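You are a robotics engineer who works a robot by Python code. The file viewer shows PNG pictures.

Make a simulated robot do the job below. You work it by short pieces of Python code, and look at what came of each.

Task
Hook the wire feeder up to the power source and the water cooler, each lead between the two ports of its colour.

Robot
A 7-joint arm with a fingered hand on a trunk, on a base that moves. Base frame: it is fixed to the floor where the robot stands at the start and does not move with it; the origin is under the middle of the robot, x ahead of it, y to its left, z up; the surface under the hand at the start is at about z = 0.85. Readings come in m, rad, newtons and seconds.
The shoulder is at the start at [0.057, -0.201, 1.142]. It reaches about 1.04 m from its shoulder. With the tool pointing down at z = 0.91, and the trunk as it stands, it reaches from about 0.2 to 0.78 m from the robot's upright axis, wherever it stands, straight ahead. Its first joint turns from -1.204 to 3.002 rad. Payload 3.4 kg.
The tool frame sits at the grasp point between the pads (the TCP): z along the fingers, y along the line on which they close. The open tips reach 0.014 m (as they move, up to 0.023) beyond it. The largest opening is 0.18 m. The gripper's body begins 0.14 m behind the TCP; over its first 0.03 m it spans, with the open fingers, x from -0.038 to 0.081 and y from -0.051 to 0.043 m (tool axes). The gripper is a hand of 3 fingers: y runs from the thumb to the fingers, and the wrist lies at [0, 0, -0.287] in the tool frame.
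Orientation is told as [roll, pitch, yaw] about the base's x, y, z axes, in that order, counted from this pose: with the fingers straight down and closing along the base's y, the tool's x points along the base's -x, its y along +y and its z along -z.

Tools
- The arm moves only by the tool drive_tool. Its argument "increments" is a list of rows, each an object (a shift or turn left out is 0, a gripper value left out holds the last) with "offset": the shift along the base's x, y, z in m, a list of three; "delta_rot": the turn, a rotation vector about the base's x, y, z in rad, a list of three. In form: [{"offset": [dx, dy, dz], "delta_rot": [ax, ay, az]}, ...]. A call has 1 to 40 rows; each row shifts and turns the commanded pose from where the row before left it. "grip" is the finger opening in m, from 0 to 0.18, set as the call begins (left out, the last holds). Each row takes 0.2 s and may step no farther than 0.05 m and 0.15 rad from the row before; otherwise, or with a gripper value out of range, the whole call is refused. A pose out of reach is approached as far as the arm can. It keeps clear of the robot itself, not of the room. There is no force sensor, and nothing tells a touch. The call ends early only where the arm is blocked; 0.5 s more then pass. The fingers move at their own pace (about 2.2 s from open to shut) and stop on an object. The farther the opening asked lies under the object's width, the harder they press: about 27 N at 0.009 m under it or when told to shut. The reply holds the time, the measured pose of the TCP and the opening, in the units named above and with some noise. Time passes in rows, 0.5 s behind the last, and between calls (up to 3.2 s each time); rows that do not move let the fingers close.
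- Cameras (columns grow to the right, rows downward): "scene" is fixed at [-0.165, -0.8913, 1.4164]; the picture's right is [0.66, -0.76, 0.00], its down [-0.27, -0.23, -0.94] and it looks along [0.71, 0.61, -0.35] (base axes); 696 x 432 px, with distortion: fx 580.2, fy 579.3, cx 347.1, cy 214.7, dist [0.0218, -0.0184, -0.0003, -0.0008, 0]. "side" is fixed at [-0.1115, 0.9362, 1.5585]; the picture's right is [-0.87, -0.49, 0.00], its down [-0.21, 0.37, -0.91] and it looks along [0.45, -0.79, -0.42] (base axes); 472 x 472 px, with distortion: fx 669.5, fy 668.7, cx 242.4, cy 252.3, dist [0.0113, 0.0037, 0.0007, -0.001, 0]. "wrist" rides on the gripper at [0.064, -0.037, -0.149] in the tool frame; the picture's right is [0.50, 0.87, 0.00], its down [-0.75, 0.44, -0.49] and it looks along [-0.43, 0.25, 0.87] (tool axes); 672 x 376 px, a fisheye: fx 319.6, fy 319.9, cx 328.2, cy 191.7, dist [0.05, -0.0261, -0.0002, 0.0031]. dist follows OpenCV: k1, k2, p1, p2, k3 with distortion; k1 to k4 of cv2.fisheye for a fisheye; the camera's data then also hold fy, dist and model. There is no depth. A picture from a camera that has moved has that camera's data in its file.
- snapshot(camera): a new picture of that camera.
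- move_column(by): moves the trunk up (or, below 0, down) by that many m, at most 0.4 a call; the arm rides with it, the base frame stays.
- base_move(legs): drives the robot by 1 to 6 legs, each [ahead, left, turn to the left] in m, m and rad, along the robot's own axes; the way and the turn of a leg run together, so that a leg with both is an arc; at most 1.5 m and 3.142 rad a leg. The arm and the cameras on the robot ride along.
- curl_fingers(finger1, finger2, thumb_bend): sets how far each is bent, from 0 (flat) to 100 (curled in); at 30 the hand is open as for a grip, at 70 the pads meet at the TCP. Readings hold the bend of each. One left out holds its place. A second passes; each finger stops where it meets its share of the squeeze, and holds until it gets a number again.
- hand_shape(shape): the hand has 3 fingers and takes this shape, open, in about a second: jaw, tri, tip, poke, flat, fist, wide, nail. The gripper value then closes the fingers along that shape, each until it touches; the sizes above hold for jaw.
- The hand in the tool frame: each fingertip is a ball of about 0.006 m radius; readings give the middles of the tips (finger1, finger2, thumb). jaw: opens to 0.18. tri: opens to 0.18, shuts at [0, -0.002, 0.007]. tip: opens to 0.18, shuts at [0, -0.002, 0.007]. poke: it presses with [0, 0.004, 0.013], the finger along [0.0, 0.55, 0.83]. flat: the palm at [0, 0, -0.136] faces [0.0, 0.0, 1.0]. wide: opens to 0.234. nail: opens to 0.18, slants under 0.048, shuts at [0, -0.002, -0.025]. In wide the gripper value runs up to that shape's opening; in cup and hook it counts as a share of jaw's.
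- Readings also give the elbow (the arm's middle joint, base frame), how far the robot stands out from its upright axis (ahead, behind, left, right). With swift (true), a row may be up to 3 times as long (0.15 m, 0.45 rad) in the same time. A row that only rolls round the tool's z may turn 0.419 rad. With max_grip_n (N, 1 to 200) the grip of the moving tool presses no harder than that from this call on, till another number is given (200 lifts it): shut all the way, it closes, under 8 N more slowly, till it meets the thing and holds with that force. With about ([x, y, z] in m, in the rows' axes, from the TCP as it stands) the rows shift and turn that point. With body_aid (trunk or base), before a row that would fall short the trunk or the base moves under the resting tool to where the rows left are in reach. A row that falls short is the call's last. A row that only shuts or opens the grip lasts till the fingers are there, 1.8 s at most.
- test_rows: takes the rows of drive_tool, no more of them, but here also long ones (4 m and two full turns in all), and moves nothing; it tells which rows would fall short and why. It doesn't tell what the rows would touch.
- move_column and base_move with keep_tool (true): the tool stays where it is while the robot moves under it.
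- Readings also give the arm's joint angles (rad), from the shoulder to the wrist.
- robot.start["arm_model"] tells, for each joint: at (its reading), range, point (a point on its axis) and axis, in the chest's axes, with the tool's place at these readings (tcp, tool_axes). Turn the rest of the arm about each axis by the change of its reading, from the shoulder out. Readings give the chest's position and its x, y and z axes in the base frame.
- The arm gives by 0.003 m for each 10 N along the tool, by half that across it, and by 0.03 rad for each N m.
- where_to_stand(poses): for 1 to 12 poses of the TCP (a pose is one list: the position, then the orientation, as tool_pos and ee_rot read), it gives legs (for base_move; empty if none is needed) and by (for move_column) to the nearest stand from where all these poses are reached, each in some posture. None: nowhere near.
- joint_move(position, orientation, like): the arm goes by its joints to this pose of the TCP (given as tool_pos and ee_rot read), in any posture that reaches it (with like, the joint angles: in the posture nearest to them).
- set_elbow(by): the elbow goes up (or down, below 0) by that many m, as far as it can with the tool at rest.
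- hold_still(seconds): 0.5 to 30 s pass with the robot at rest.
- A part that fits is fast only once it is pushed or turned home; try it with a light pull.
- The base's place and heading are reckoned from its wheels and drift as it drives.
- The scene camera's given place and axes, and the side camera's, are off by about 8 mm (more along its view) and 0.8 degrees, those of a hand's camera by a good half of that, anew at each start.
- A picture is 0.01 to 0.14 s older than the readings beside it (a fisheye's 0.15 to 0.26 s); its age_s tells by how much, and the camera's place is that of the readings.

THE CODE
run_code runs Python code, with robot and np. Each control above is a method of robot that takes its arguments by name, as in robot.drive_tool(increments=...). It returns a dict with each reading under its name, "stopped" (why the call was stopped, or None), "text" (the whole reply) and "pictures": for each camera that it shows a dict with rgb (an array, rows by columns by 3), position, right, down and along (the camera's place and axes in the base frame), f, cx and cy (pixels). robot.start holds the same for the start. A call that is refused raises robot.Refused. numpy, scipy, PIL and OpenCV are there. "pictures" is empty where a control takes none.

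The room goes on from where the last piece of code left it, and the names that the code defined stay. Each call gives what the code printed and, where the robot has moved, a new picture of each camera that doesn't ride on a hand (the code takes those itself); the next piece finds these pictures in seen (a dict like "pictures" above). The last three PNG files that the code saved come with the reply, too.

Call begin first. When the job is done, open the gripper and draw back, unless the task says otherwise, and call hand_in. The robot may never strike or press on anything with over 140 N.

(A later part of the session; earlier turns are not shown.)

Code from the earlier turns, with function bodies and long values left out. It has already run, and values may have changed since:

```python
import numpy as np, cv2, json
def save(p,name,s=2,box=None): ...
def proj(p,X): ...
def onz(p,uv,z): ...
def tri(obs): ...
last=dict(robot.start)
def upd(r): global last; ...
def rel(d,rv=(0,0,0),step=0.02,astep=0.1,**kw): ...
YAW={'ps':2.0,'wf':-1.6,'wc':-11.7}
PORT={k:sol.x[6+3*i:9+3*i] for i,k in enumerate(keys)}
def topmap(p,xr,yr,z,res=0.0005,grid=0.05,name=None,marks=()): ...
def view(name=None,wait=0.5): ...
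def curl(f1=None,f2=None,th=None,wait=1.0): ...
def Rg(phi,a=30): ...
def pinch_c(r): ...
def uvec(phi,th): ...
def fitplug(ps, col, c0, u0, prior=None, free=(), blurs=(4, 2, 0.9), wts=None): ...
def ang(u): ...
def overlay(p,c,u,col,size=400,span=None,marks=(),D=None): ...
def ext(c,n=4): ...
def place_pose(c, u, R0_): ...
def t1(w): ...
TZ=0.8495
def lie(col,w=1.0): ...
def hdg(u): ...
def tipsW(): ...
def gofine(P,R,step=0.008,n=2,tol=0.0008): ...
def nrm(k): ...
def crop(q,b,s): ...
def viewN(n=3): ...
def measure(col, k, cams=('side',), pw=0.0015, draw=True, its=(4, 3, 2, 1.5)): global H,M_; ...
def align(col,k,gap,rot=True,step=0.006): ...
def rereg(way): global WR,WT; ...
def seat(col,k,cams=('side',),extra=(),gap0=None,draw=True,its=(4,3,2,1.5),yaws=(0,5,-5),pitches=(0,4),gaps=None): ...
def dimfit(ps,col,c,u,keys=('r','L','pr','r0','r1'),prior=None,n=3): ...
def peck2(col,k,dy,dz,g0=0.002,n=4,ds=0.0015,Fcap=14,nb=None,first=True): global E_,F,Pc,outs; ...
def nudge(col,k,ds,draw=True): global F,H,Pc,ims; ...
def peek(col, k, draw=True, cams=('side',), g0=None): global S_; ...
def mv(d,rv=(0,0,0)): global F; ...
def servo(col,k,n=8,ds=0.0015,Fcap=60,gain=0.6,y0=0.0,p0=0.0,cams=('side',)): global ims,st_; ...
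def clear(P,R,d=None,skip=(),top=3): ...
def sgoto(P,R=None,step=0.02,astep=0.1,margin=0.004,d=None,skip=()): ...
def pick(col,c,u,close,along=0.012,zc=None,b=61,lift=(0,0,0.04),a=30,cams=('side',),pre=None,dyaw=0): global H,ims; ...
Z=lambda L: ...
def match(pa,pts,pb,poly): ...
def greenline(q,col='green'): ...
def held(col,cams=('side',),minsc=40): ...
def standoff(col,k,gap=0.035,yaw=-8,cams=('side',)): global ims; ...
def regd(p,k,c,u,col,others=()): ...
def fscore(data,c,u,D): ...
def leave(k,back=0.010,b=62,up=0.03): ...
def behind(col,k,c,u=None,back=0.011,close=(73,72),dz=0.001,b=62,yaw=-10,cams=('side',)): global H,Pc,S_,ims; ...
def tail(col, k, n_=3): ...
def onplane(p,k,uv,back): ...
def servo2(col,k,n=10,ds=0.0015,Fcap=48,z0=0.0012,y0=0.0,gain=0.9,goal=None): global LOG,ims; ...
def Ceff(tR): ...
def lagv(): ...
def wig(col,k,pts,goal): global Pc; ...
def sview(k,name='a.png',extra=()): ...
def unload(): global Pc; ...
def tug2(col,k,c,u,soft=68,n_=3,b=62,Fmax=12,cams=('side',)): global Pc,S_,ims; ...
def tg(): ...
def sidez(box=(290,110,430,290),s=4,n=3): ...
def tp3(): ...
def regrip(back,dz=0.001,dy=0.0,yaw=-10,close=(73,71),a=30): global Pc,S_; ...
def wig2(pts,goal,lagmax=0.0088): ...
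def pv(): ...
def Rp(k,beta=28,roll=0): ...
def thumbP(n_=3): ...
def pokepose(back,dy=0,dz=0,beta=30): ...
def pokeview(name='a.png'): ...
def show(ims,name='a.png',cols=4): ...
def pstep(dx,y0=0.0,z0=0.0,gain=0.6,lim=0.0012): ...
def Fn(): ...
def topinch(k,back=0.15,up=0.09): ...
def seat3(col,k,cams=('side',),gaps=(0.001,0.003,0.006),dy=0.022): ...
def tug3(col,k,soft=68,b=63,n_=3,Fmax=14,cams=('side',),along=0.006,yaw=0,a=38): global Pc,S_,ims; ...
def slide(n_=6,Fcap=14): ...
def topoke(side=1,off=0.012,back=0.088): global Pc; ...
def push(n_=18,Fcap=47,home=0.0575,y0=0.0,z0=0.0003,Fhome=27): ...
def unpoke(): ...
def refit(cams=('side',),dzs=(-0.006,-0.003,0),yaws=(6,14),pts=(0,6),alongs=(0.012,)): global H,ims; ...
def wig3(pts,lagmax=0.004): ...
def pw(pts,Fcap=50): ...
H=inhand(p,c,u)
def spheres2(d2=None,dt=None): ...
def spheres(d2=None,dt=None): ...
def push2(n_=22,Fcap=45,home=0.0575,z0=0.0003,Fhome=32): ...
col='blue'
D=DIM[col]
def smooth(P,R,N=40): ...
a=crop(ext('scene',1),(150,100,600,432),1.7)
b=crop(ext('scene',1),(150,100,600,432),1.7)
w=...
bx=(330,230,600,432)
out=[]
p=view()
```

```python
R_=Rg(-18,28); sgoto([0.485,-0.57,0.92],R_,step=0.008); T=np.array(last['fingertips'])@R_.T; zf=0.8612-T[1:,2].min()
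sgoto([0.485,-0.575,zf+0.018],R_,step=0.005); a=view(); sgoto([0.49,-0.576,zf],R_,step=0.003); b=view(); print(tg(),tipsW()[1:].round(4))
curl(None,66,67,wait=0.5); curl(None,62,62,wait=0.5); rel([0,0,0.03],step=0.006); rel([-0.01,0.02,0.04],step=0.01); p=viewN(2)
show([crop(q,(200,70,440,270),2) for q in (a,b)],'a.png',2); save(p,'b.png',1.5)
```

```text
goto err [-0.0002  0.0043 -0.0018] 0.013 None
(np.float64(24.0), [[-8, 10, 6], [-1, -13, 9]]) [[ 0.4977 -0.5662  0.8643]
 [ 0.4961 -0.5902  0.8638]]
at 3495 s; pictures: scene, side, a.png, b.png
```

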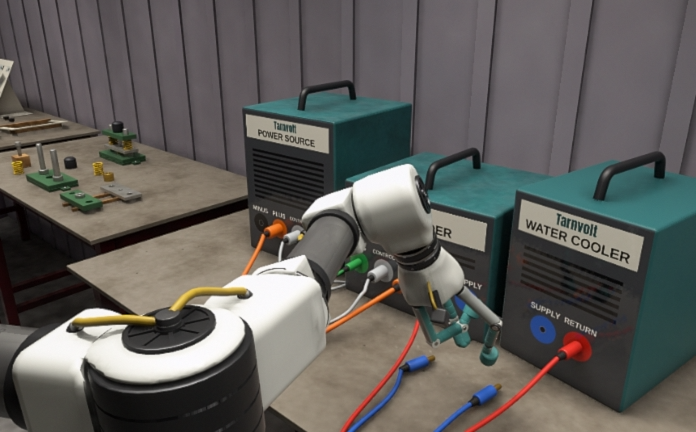

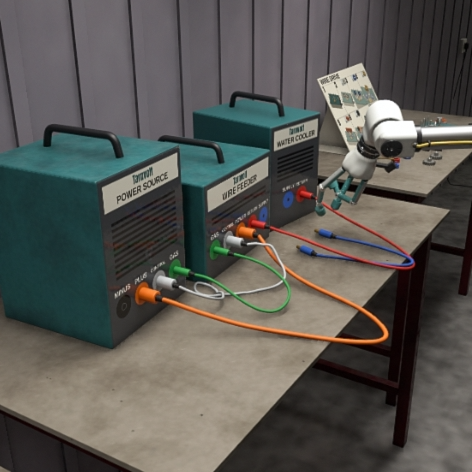

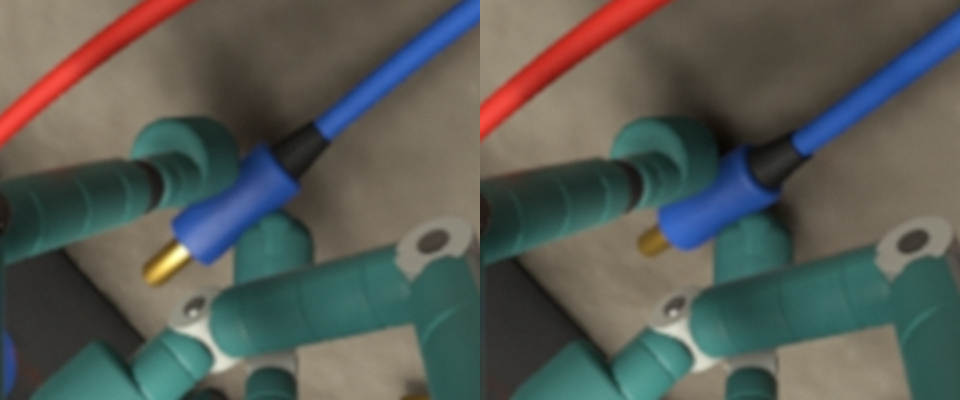

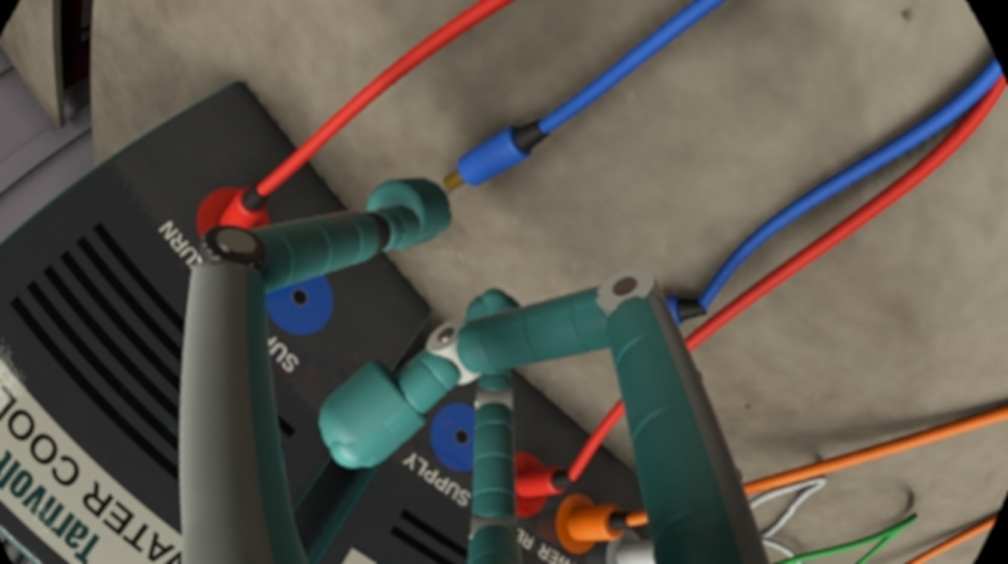

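```python
sgoto([0.45,-0.45,1.04],Rg(0,35),step=0.015)
r=robot.base_move(legs=[[0.0,-0.28,0.0]],keep_tool=True); upd(r); print(r['stopped'],last['robot x, y, heading'],last['elbow'],last['joint angles'])
rereg([(np.array([0.52,y,1.0]),Rg(a,40)) for y,a in ((-0.42,0),(-0.50,10),(-0.58,-10),(-0.55,20))])
sgoto([0.50,-0.49,0.94],Rg(-15,25),step=0.012); p=viewN(3); save(p,'b.png',1.5)
topmap(p,z=0.858,xr=(0.40,0.60),yr=(-0.64,-0.38),res=0.0003,grid=0.02,name='a.png'); print(last['elbow'])
```

```text
None [-0.2017, -0.3195, 0.0] [0.1166, -0.7754, 1.2569] [2.133, 0.808, -1.777, 2.201, 1.267, -1.398, -0.641]
goto err [-0.0013  0.003   0.0001] 0.003 None
rereg 5 ['wc_ret', 'wc_sup', 'wf_sup'] [ 4.9  3.   0.  -5.5] rms 0.87
[0.1496, -0.7535, 1.232]
at 3516 s; pictures: scene, side, b.png, a.png
```

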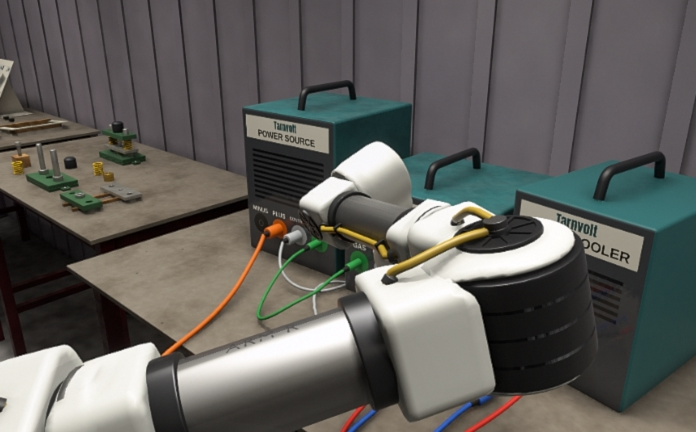

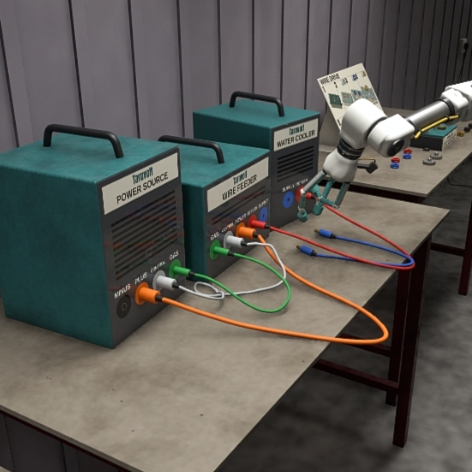

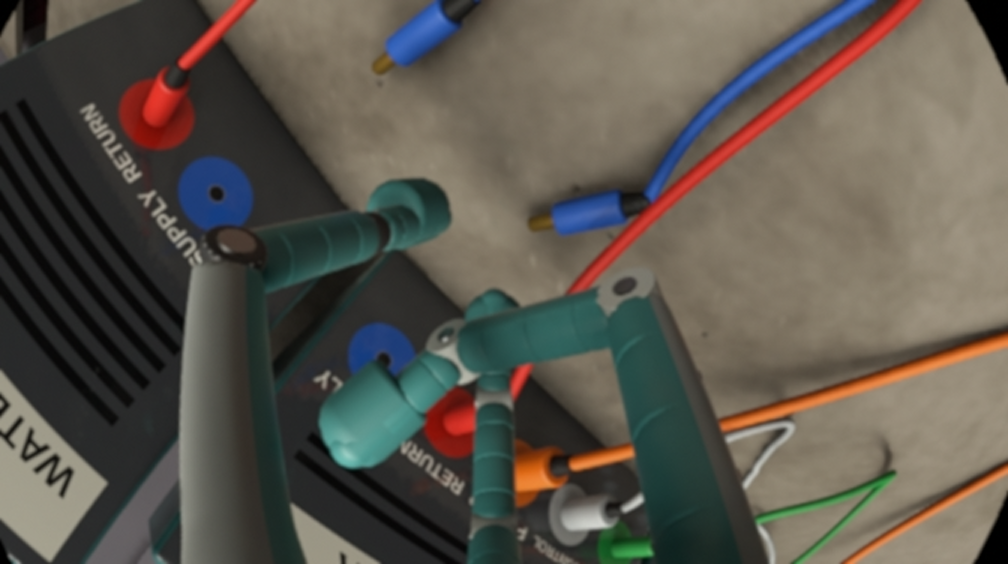

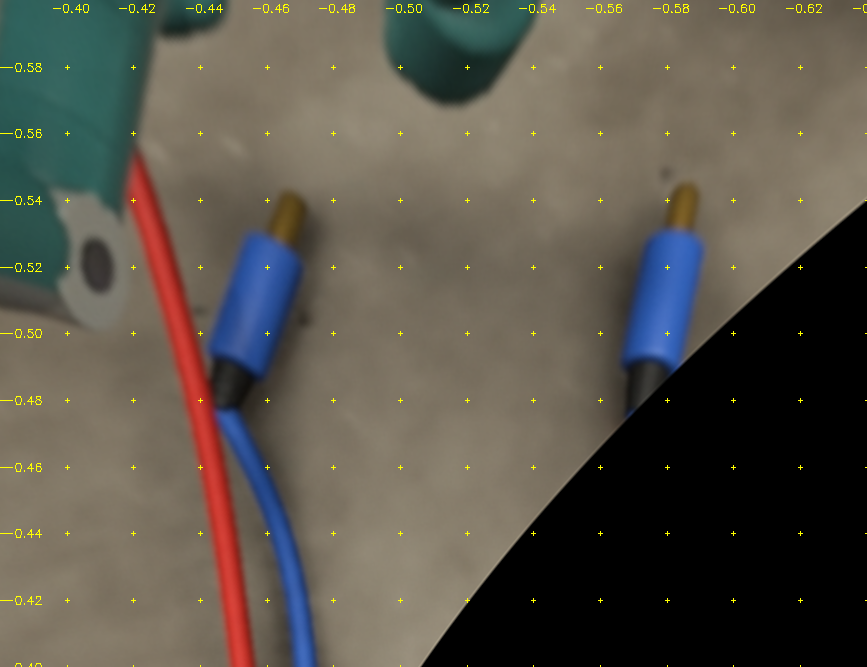

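```python
pA=p; sgoto([0.50,-0.40,0.96],Rg(15,25),step=0.012); pB=viewN(3)
def redmask(q):
    a=q['rgb'].astype(float); return (a[...,0]>90)&(a[...,0]>2.0*a[...,1])&(a[...,0]>2.0*a[...,2])&(a[...,1]<1.5*a[...,2]+8)
import scipy.ndimage as ndi
Ds=[ndi.distance_transform_edt(redmask(q)) for q in (pA,pB)]
RL=[]
for x in np.arange(0.38,0.56,0.02):
    Y,Z=np.meshgrid(np.arange(-0.50,-0.39,0.001),np.arange(0.853,0.93,0.001)); X=np.c_[np.full(Y.size,x),Y.ravel(),Z.ravel()]
    s=[ndi.map_coordinates(d,proj(q,X)[:,::-1].T,order=1) for d,q in zip(Ds,(pA,pB))]; sc_=np.minimum(*s); j=sc_.argmax(); RL.append(X[j]); print(X[j].round(3),sc_[j].round(1))
c,u,_=fitplug([pA],col,np.array([0.492,-0.451,0.858]),uvec(np.radians(-17),0),prior=lie(col,2)); print(c,ang(u)); save(pB,'b.png',1.5)
```

```text
[ 0.38  -0.459  0.87 ] 5.1
[ 0.4   -0.456  0.867] 5.6
[ 0.42  -0.455  0.871] 5.1
[ 0.44  -0.454  0.879] 5.2
[ 0.46  -0.451  0.881] 4.9
[ 0.48  -0.449  0.888] 5.0
[ 0.5   -0.445  0.893] 5.0
[ 0.52  -0.437  0.883] 3.6
[ 0.54  -0.427  0.864] 1.8
[ 0.56  -0.424  0.922] 4.9
[ 0.4887 -0.45    0.8579] [-20.2   1.4]
at 3519 s; pictures: scene, side, b.png
```

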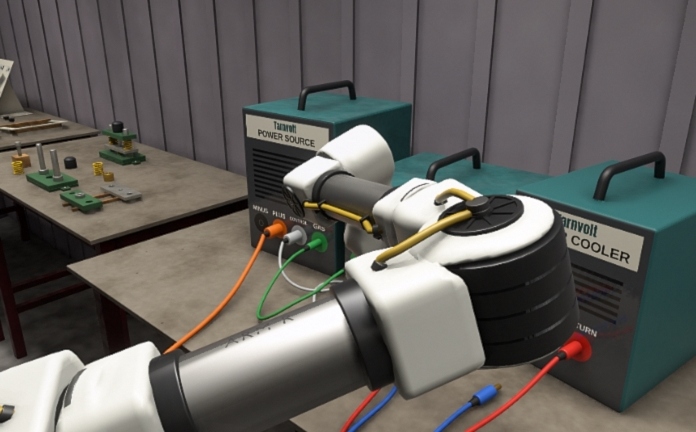

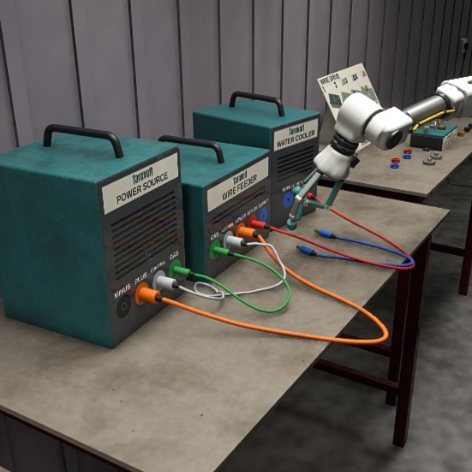

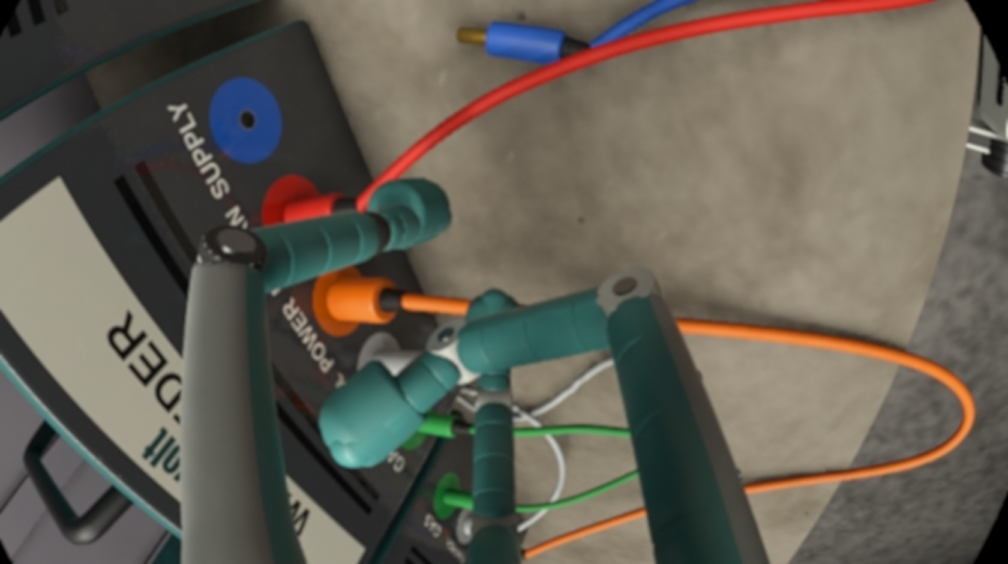

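```python
c[2]=TZ+D['r']; R_=Rg(hdg(u)+5,18); G=c+u*0.012; G[2]=0.86; P_=G-R_@pinch_c(D['r'])
curl(None,61,61,wait=0.5); T=P_+np.array(last['fingertips'])@R_.T; P_[2]+=max(0,0.860-T[1:,2].min())
sgoto(P_+[0,0.006,0.06],R_,step=0.012); sgoto(P_+[0,0.006,0.02],R_,step=0.006); gofine(P_,R_,step=0.004,n=1); a=view(); print(tipsW()[1:].round(3))
curl(None,66,66,wait=0.5); curl(None,70,69); b=view(); print(tg())
rel([0,-0.052,0.002],step=0.005); d=view(); print(tg())
curl(None,65,65,wait=0.5); curl(None,61,61,wait=0.5); rel([0,0.004,0.018],step=0.005); rel([0,0.04,0.004],step=0.006); e=view(); rel([0,0.004,0.05],step=0.008); p=viewN(2)
show([crop(q,(160,40,520,310),1.3) for q in (a,b,d,e)],'a.png',2); save(p,'b.png',1.5)
```

```text
goto err [-0.0002 -0.0023  0.002 ] 0.003 None
[[ 0.51  -0.432  0.862]
 [ 0.498 -0.476  0.862]]
(np.float64(24.0), [[-11, 10, 12], [1, -11, 10]])
(np.float64(25.7), [[-12, 14, 12], [0, -9, 8]])
at 3543 s; pictures: scene, side, a.png, b.png
```

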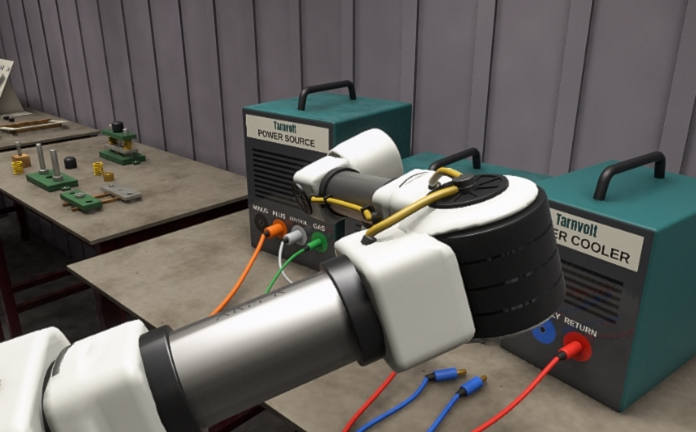

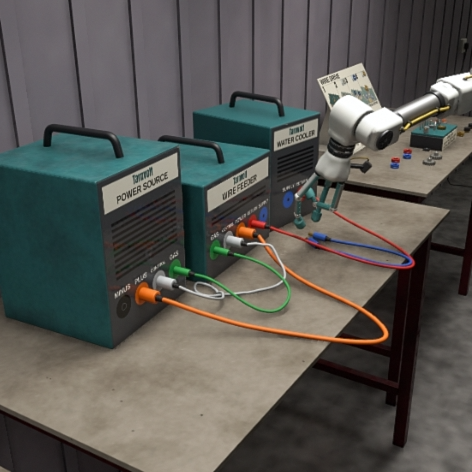

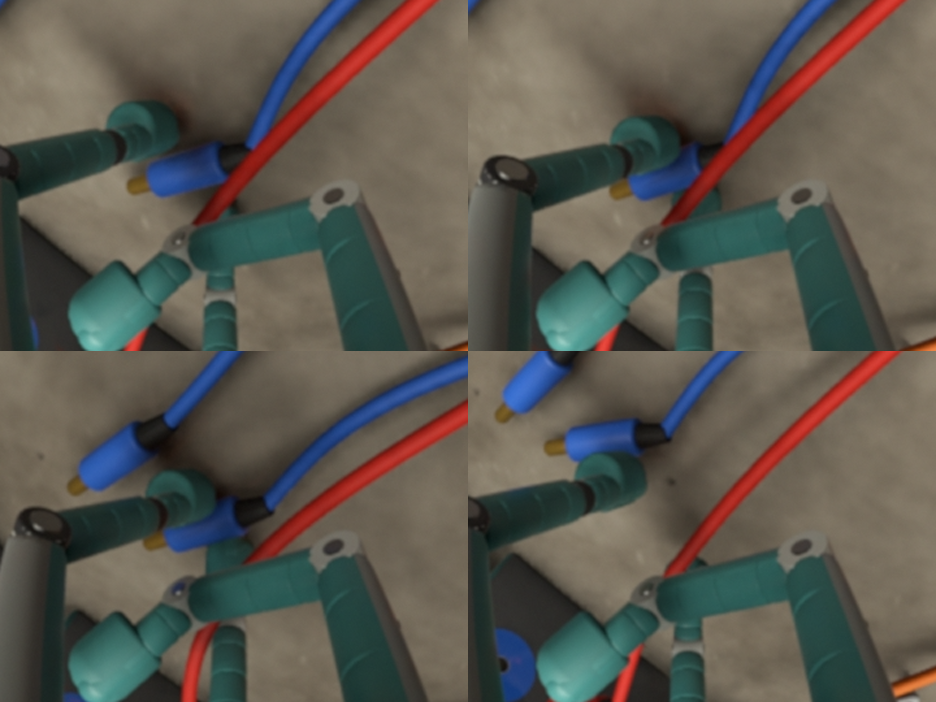

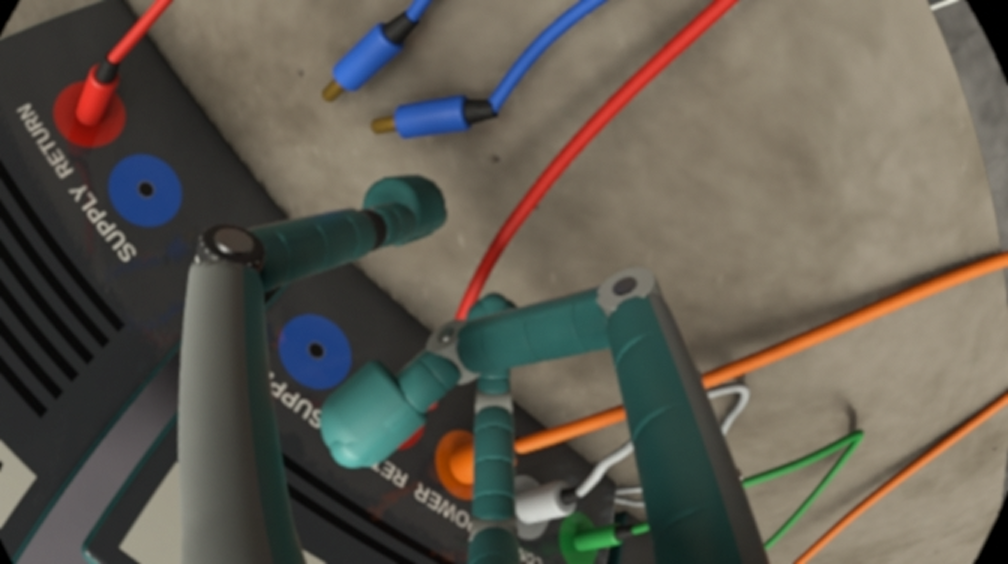

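```python
sgoto([0.505,-0.505,0.925],Rg(-25,28),step=0.008); p=viewN(3)
c0=onz(p,proj(p,[0.49,-0.505,0.858]),0.858); c,u,_=fitplug([p],col,np.array([0.49,-0.503,0.858]),uvec(np.radians(-22),0),prior=lie(col,2)); print(c,ang(u))
tm=topmap(p,z=0.858,xr=(0.44,0.58),yr=(-0.60,-0.44),res=0.00028,grid=0.02); show([overlay(p,c,u,col,tm.shape[0]),tm],'a.png',2)
```

```text
[ 0.496  -0.4953  0.8579] [-35.3   1.2]
at 3546 s; pictures: scene, side, a.png
```

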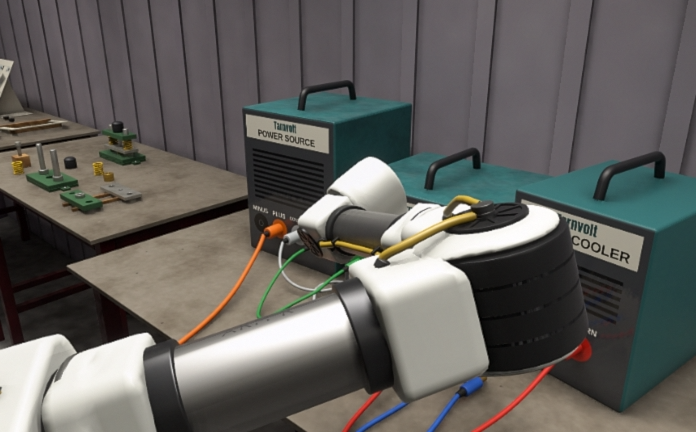

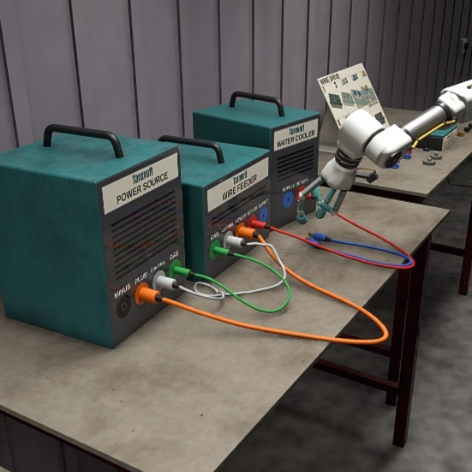

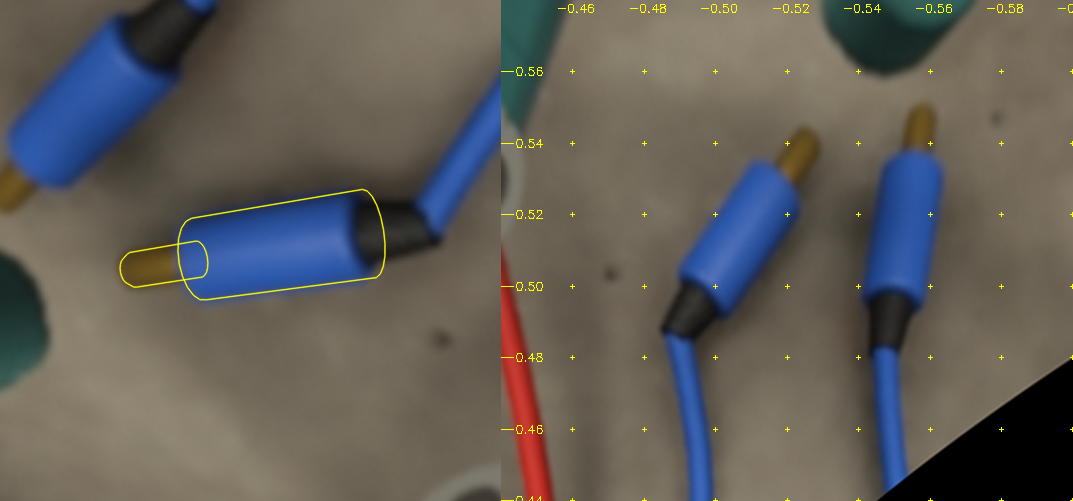

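```python
k='wf_sup'; n=nrm(k); lf=np.cross([0,0,1.],n)
p,c,u=pick(col,c,u,(73,72),along=0.012,pre=(66,66),b=63,dyaw=-8,lift=(0.005,0.005,0.045),a=32); print(c,ang(u),H,tg())
```

```text
near fit [ 0.6 -1.1  0. ] [-34.9   0.8]
tips [[0.521, -0.4904, 0.8596], [0.4942, -0.5179, 0.8592]]
closed [[-9.0, 10.0, 6.0], [-0.0, -14.0, 9.0]] [100.0, 67.0, 68.0]
mask fit [ 0.5058 -0.4934  0.8952] [-25.9   3.3]
0 0 70 [ 0.5057 -0.4928  0.8943] [-27.2   6.2]
0 6 70 [ 0.5059 -0.4929  0.8941] [-27.2   6.3]
0 -6 47 [ 0.5033 -0.4937  0.8988] [-32.2  54.8]
score 70 c [ 0.5057 -0.4928  0.8943] ang [-27.2   6.2] hand [ 3.1  3.3 11.6] [-0.888 -0.197  0.416] tips [[-9.0, 10.0, 7.0], [-0.0, -14.0, 9.0]] [100.0, 67.0, 68.0]
along 0.0065
[ 0.5057 -0.4928  0.8943] [-27.2   6.2] (array([0.0031, 0.0033, 0.0116]), array([-0.888 , -0.1966,  0.4156])) (np.float64(25.5), [[-9, 10, 7], [0, -14, 9]])
at 3560 s; pictures: scene, side, a.png, b.png
```

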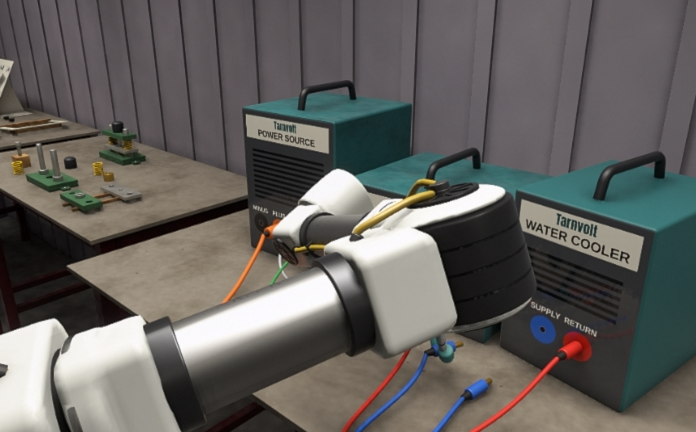

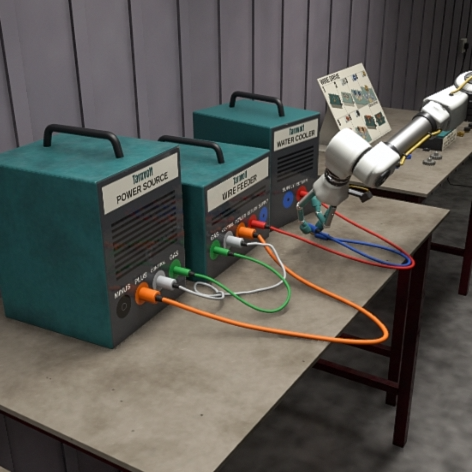

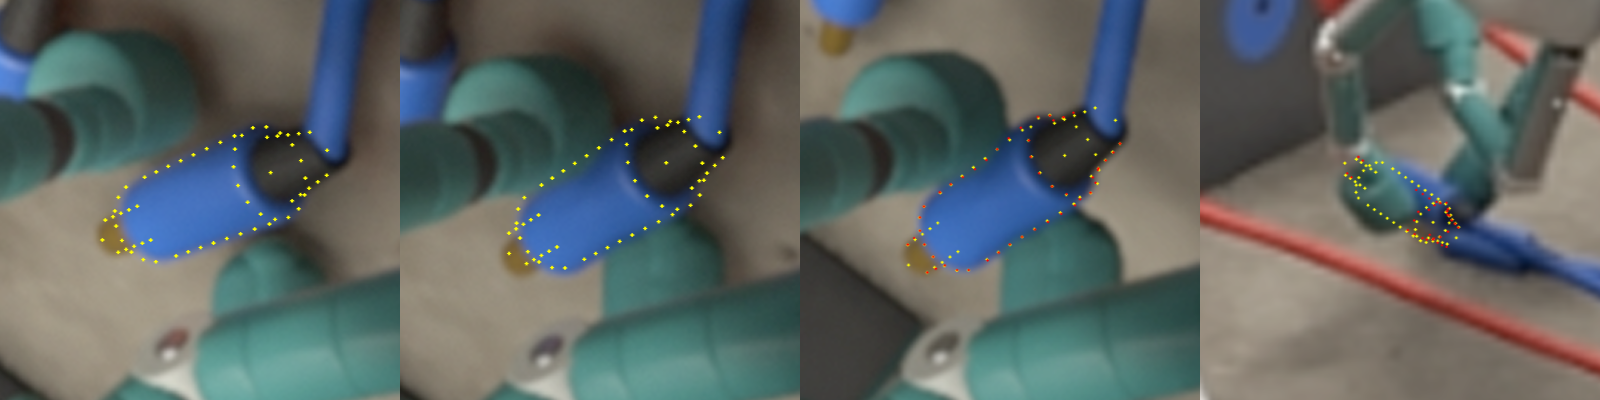

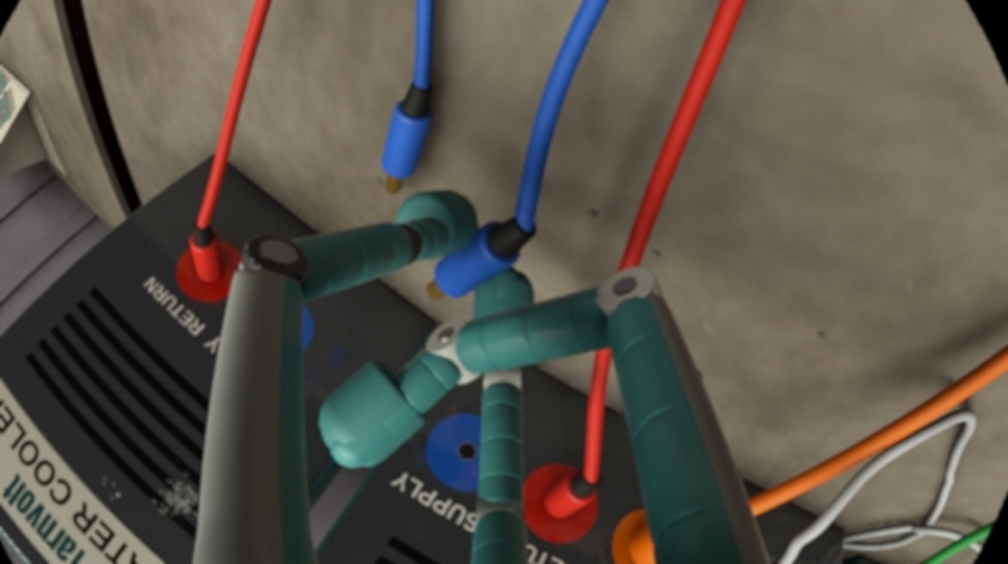

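```python
sgoto([0.53,-0.48,0.935],Rg(-14,31),step=0.008,astep=0.06); print(tg())
p,c,u=refit(cams=('side',),dzs=(-0.003,0.001),yaws=(14,),pts=(0,4),alongs=(0.012,)); T=tipsW()[1:]-c; l_=np.cross([0,0,1.],u); print((np.c_[T@u,T@l_,T[:,2]]*1e3).round(1))
```

```text
(np.float64(25.5), [[-9, 10, 7], [0, -14, 9]])
81 [-13.5   0.2  -0.7] [3.1 2. ]
80 [-13.5   0.2  -0.7] [3.1 2. ]
78 [-13.3   0.2  -1.1] [2.7 2.2]
49 [-11.6  -0.9  -2.9] [26.  43.2]
(array([0.0071, 0.0009, 0.0022]), array([-0.8744, -0.1581,  0.4588]))
[[ 15.   11.8   0.6]
 [ 12.  -13.6   0.9]]
at 3563 s; pictures: scene, side, a.png
```

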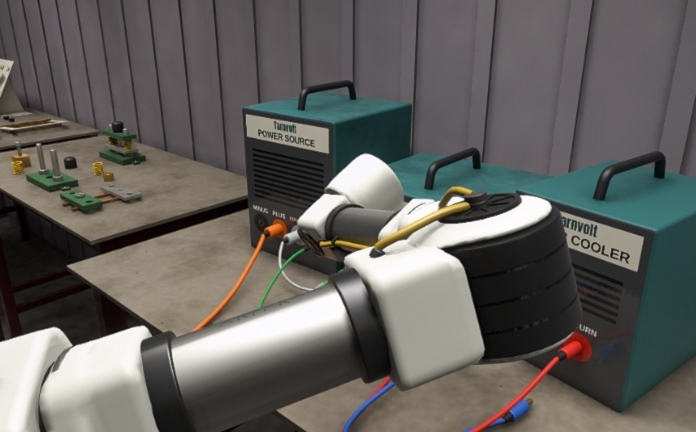

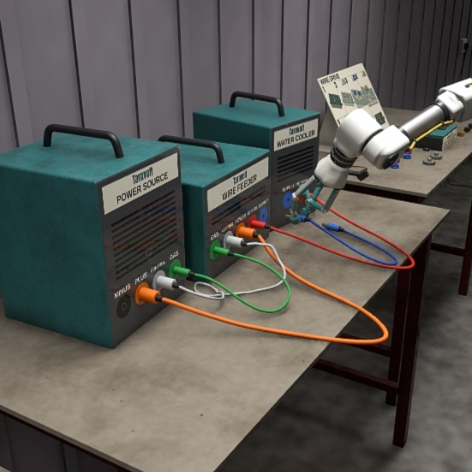

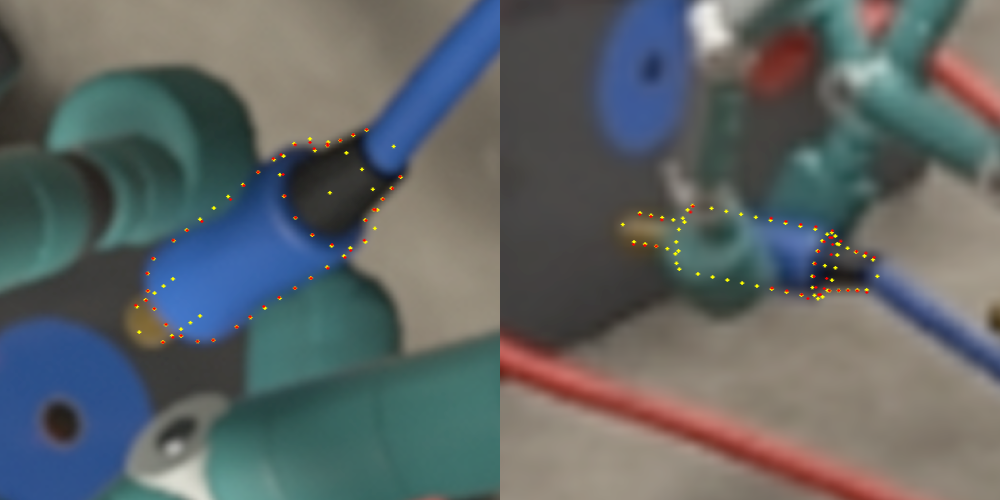

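```python
P_,R_=place_pose(PORT[k]-n*(D['L']+D['pL']+0.022),n,Rg(YAW['wf']-14,30)); print(np.degrees(np.arccos(-R_[2,2])),clear(P_,R_),clear(P_+n*0.034,R_))
sgoto(P_,R_,step=0.008,astep=0.06); ims=[]; measure(col,k)
align(col,k,0.012); measure(col,k); align(col,k,0.006); measure(col,k); measure(col,k); show([cv2.resize(i,(500,500)) for i in ims[-2:]],'b.png',2); print(tg())
if abs(M_['yaw'])<3 and abs(M_['pitch'])<3 and 0.003<M_['gap']<0.01: peck2(col,k,0,0.0006,g0=0.004,n=7,Fcap=14)
```

```text
28.854994240775955 [(0.0222, 'f2p', 'wf_ret'), (0.0251, 'f2k', 'wf_ret'), (0.0255, 'f2c', 'wf_ret')] [(0.0114, 'f2k', 'wf'), (0.0117, 'f2c', 'wf'), (0.0147, 'f2p', 'wf')]
gap 23.2 dy 0.6 dz -0.4 yaw 0.4 pitch 0.0 | hand [8.1 0.5 0.3] off [0.2 1.1 0.5] [([0.6, 1.7], 35), ([-0.3, 0.1], 0)]
gap 12.6 dy -0.4 dz -0.1 yaw -0.1 pitch -0.4 | hand [8.2 0.6 0.5] off [0.3 0.6 0.6] [([-0.1, 1.3], 29), ([-0.3, 0.1], 0)]
gap 5.9 dy -0.1 dz 0.5 yaw 0.2 pitch 0.0 | hand [ 8.4  0.5 -0. ] off [-0.2  0.2 -0.3] [([0.6, -0.2], 23), ([-0.3, 0.1], 0)]
gap 6.0 dy -0.3 dz 0.4 yaw 0.1 pitch -0.1 | hand [ 8.5  0.5 -0.1] off [-0.2  0.2 -0.2] [([0.5, -0.1], 23), ([-0.3, 0.1], 0)]
(np.float64(25.5), [[-9, 10, 7], [0, -14, 9]])
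cmd 0.0 moved 0.1 F [-1. -1. -0.] [[-9, 10, 7], [0, -14, 9]] ([-1.8, 2.4], 19)
cmd 1.5 moved 2.4 F [-4. -8.  4.] [[-9, 10, 7], [0, -14, 9]] ([-1.3, 2.7], 19)
cmd 3.0 moved 4.9 F [-9. -7.  7.] [[-9, 10, 7], [0, -14, 9]] ([-1.1, 0.6], 15)
cmd 4.5 moved 5.7 F [ -4. -12.   9.] [[-9, 10, 7], [0, -14, 9]] ([0.6, 1.2], 16)
cmd 6.0 moved 6.6 F [-0. -6.  9.] [[-9, 10, 7], [0, -14, 9]] ([-1.7, -0.9], -7)
cmd 7.5 moved 7.1 F [  4. -11.   8.] [[-9, 10, 7], [0, -14, 9]] ([-1.0, 0.8], -6)
cmd 9.0 moved 10.0 F [ -4. -17.   8.] [[-9, 10, 7], [0, -14, 9]] ([-1.8, 2.0], -7)
cmd 10.5 moved 9.4 F [ 8. -6.  6.] [[-8, 10, 7], [0, -14, 9]] ([-1.6, 0.5], -7)
at 3577 s; pictures: scene, side, b.png, a.png
```

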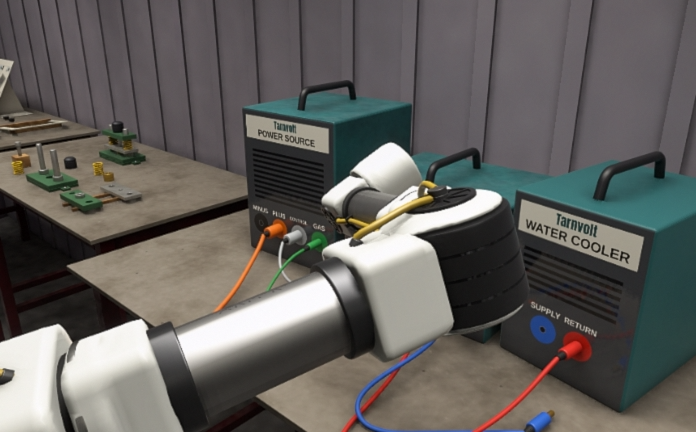

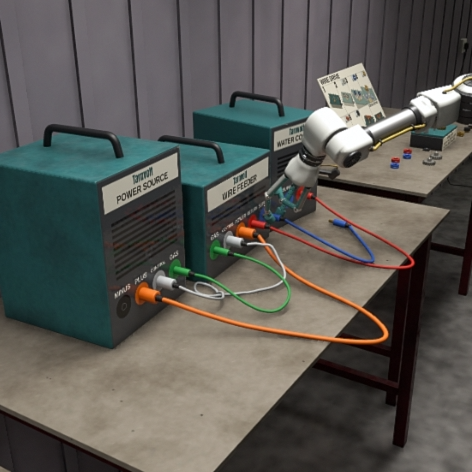

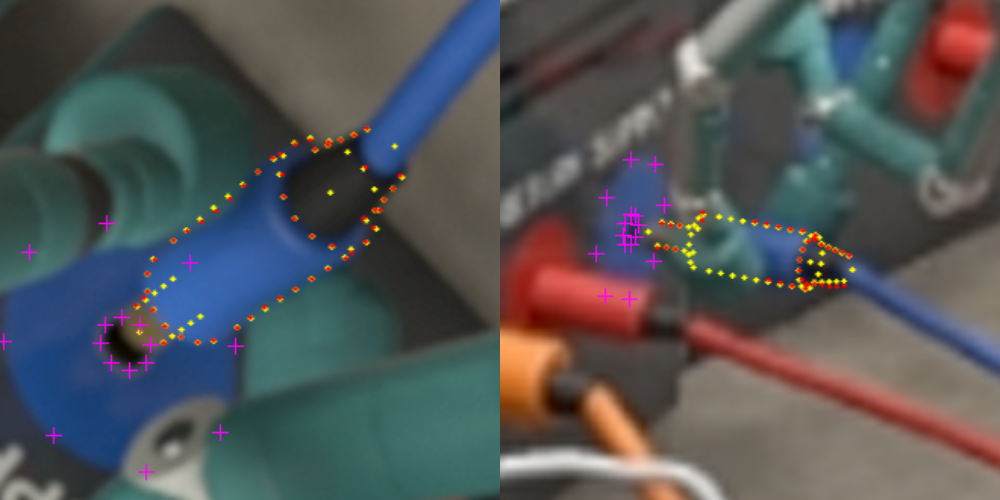

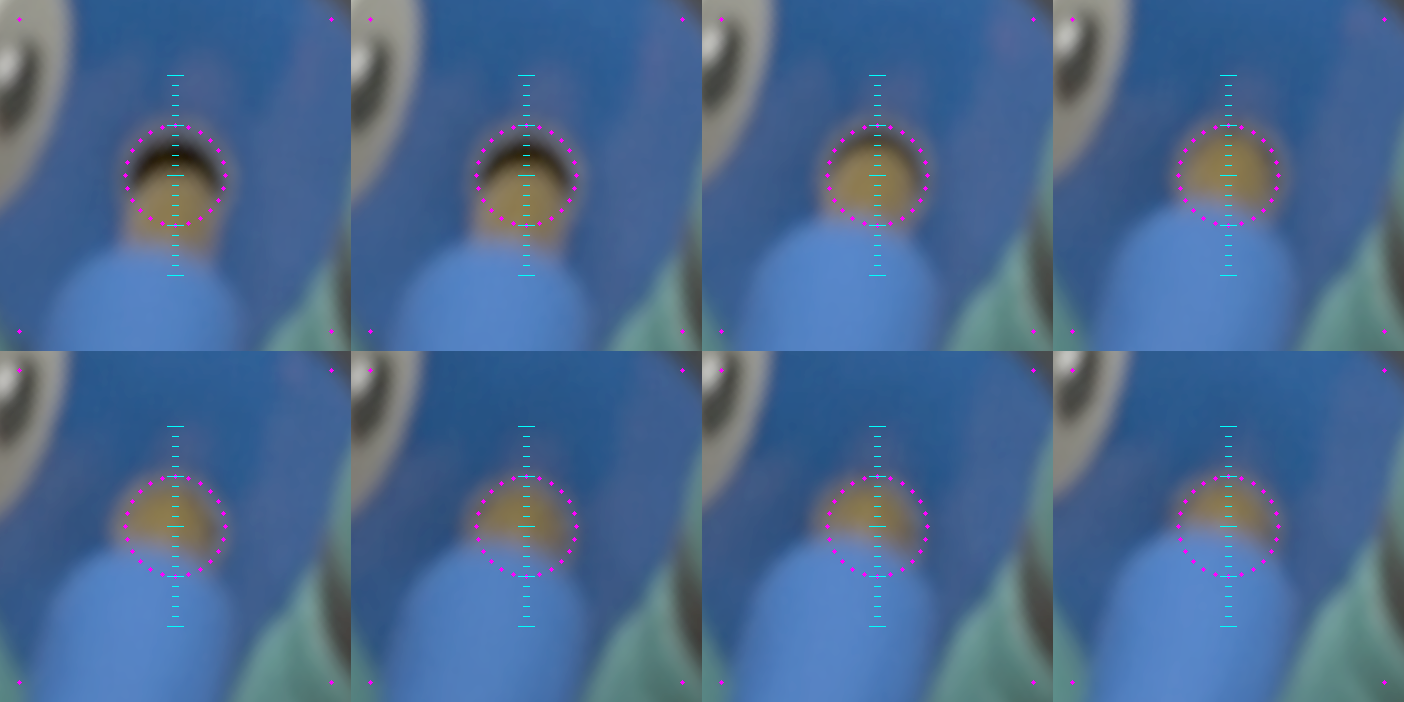

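```python
import inspect
print(col,k,n,D)
ims=[]; print(measure(col,k)); print(M_)
```

```text
blue wf_sup [0.9999 0.0158 0.    ] {'r': 0.0084, 'L': 0.0368, 'pr': 0.0037, 'pL': 0.018, 'r0': 0.0062, 'r1': 0.0035}
gap -3.8 dy 0.2 dz 2.1 yaw -0.5 pitch 0.9 | hand [9.1 0.7 0.1] off [ 0.6 -0.5  0.7] [([-1.5, 0.5], -6), ([-0.3, 0.1], 0)]
{'c': array([ 0.5852, -0.4686,  0.9251]), 'u': array([0.9998, 0.0077, 0.0163]), 'p': {'position': array([ 0.4716, -0.4968,  1.0454]), 'right': array([-0.5805,  0.6916, -0.4297]), 'down': array([0.3481, 0.6879, 0.6369]), 'along': array([ 0.7361,  0.2201, -0.6401]), 'f': 319.6, 'cx': 328.2, 'cy': 191.7, 'fy': 319.9, 'dist': array([ 0.05  , -0.0261, -0.0002,  0.0031]), 'model': 'fisheye', 'age_s': 0.232, 'rgb': array([[[0, 1, 0],
        [1, 1, 0],
        [0, 0, 0],
        ...,
        [0, 0, 0],
        [0, 0, 0],
        [0, 2, 0]],

       [[0, 0, 0],
        [0, 1, 0],
        [0, 0, 0],
        ...,
        [0, 0, 0],
        [0, 0, 0],
        [0, 0, 0]],

       [[2, 1, 0],
        [0, 0, 0],
        [0, 0, 0],
        ...,
        [0, 0, 0],
        [0, 0, 0],
        [0, 0, 0]],

       ...,

       [[1, 0, 0],
        [0, 0, 0],
        [0, 1, 0],
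        ...,
        [0, 0, 0],
        [0, 0, 0],
        [0, 0, 0]],

       [[0, 0, 0],
        [0, 0, 0],
        [0, 0, 0],
        ...,
        [0, 0, 0],
        [0, 0, 0],
        [0, 0, 0]],

       [[0, 0, 0],
        [0, 0, 0],
        [0, 0, 0],
        ...,
        [0, 0, 0],
        [0, 0, 0],
        [0, 0, 0]]], shape=(376, 672, 3), dtype=uint8), 'tp': array([ 0.5932, -0.4668,  0.9291]), 'tR': array([[-0.8676, -0.1662,  0.4687],
       [-0.2621,  0.9537, -0.1471],
       [-0.4226, -0.2505, -0.871 ]]), 'tips': array([[-0.0382, -0.0214, -0.0698],
       [-0.0082,  0.0103,  0.0074],
       [-0.0001, -0.0141,  0.0094]]), 'reg': ([-1.5, 0.5], -6)}, 'gap': np.float64(-0.003826595605449924), 'dy': np.float64(0.0002390399959108806), 'dz': np.float64(0.002108233613844157), 'yaw': np.float64(-0.46179613557327337), 'pitch': np.float64(0.9311518965692767)}
{'c': array([ 0.5852, -0.4686,  0.9251]), 'u': array([0.9998, 0.0077, 0.0163]), 'p': {'position': array([ 0.4716, -0.4968,  1.0454]), 'right': array([-0.5805,  0.6916, -0.4297]), 'down': array([0.3481, 0.6879, 0.6369]), 'along': array([ 0.7361,  0.2201, -0.6401]), 'f': 319.6, 'cx': 328.2, 'cy': 191.7, 'fy': 319.9, 'dist': array([ 0.05  , -0.0261, -0.0002,  0.0031]), 'model': 'fisheye', 'age_s': 0.232, 'rgb': array([[[0, 1, 0],
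        [1, 1, 0],
        [0, 0, 0],
        ...,
        [0, 0, 0],
        [0, 0, 0],
        [0, 2, 0]],

       [[0, 0, 0],
        [0, 1, 0],
        [0, 0, 0],
        ...,
        [0, 0, 0],
        [0, 0, 0],
        [0, 0, 0]],

       [[2, 1, 0],
        [0, 0, 0],
        [0, 0, 0],
        ...,
        [0, 0, 0],
        [0, 0, 0],
        [0, 0, 0]],

       ...,

       [[1, 0, 0],
        [0, 0, 0],
        [0, 1, 0],
        ...,
        [0, 0, 0],
        [0, 0, 0],
        [0, 0, 0]],

       [[0, 0, 0],
        [0, 0, 0],
        [0, 0, 0],
        ...,
        [0, 0, 0],
        [0, 0, 0],
        [0, 0, 0]],

       [[0, 0, 0],
        [0, 0, 0],
        [0, 0, 0],
        ...,
        [0, 0, 0],
        [0, 0, 0],
        [0, 0, 0]]], shape=(376, 672, 3), dtype=uint8), 'tp': array([ 0.5932, -0.4668,  0.9291]), 'tR': array([[-0.8676, -0.1662,  0.4687],
       [-0.2621,  0.9537, -0.1471],
       [-0.4226, -0.2505, -0.871 ]]), 'tips': array([[-0.0382, -0.0214, -0.0698],
       [-0.0082,  0.0103,  0.0074],
       [-0.0001, -0.0141,  0.0094]]), 'reg': ([-1.5, 0.5], -6)}, 'gap': np.float64(-0.003826595605449924), 'dy': np.float64(0.0002390399959108806), 'dz': np.float64(0.002108233613844157), 'yaw': np.float64(-0.46179613557327337), 'pitch': np.float64(0.9311518965692767)}
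at 3577 s; pictures: scene, side
```

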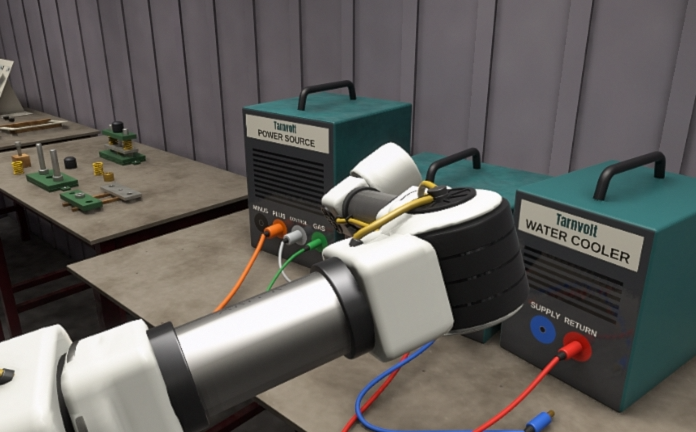

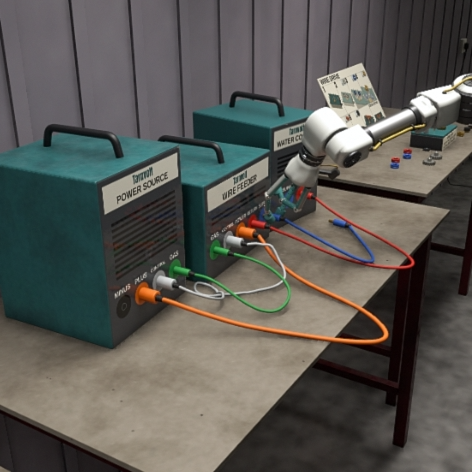

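```python
S_=(M_['c'],M_['u']); slide(5)
ims=[]; measure(col,k); 
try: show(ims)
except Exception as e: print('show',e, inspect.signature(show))
```

```text
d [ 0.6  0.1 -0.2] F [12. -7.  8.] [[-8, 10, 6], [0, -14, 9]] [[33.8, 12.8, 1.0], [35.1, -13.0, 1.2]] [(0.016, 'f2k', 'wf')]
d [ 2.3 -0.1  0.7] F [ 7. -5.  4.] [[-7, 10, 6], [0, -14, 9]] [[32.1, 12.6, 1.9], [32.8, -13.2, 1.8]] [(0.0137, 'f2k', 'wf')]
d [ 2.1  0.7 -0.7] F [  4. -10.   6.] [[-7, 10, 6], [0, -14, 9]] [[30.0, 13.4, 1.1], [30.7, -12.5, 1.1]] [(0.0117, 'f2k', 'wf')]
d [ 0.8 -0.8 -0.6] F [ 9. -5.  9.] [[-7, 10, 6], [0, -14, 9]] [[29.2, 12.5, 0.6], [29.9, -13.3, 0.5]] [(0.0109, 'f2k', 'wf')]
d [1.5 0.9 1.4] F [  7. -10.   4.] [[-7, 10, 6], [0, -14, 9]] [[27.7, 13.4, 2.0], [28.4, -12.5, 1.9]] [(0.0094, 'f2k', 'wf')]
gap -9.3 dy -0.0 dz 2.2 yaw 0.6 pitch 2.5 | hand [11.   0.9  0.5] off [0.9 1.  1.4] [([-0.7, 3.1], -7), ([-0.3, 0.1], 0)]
at 3583 s; pictures: scene, side, a.png
```

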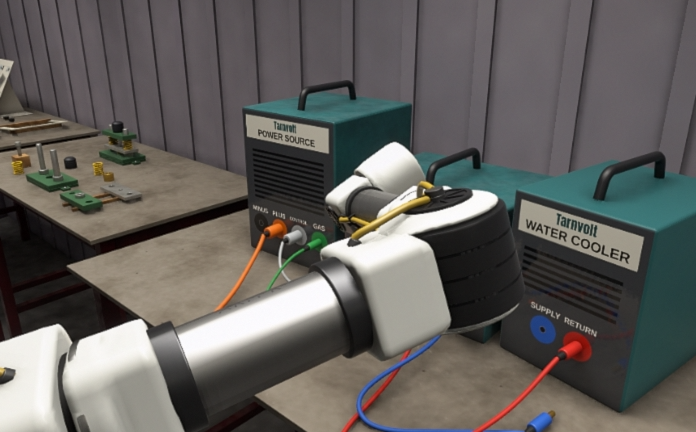

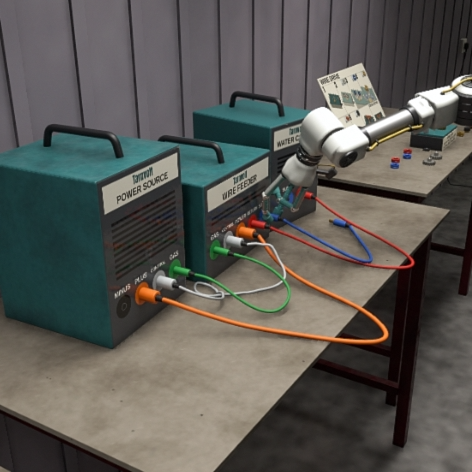

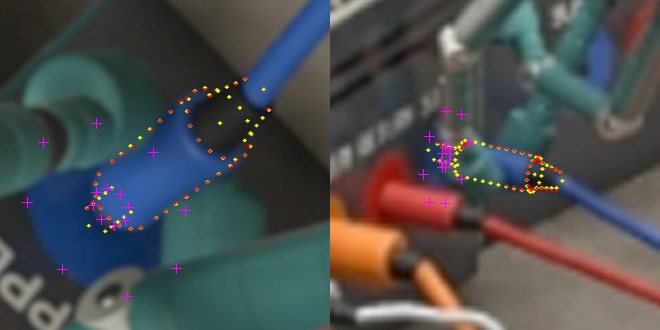

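```python
S_=(M_['c'],M_['u']); slide(1)
leave(k,back=0.02)
ims=[]; r_=seat(col,k,gap0=0.007)
show(ims)
```

```text
d [ 1.7 -1.3 -3. ] F [10. -2. 15.] [[-6, 10, 6], [0, -14, 9]] [[26.8, 11.4, -1.5], [26.7, -13.9, -1.1]] [(0.0082, 'f2k', 'wf')]
leave [(0.017, 'f2c', 'wf_ret'), (0.0173, 'f2p', 'wf_ret'), (0.0183, 'f2p', 'wf')]
wf_sup body to face 8.2 mm, yaw 1.1 pitch 3.2 score 82 [(81, np.float64(8.2)), (81, np.float64(8.0)), (82, np.float64(8.2)), (81, np.float64(8.1)), (82, np.float64(8.2)), (82, np.float64(8.0))] [([-1.0, 0.9], 11), ([-0.3, 0.1], 0)]
Traceback (most recent call last):
  File "code403", line 4, in <module>
    show(ims)
    ~~~~^^^^^
  File "code330", line 5, in show
    im=np.vstack([np.hstack(ims[i:i+cols]) for i in range(0,len(ims),cols)]); s=min(1,1700/max(im.shape[:2]))
ValueError: need at least one array to concatenate
at 3593 s; pictures: scene, side, a.png
```

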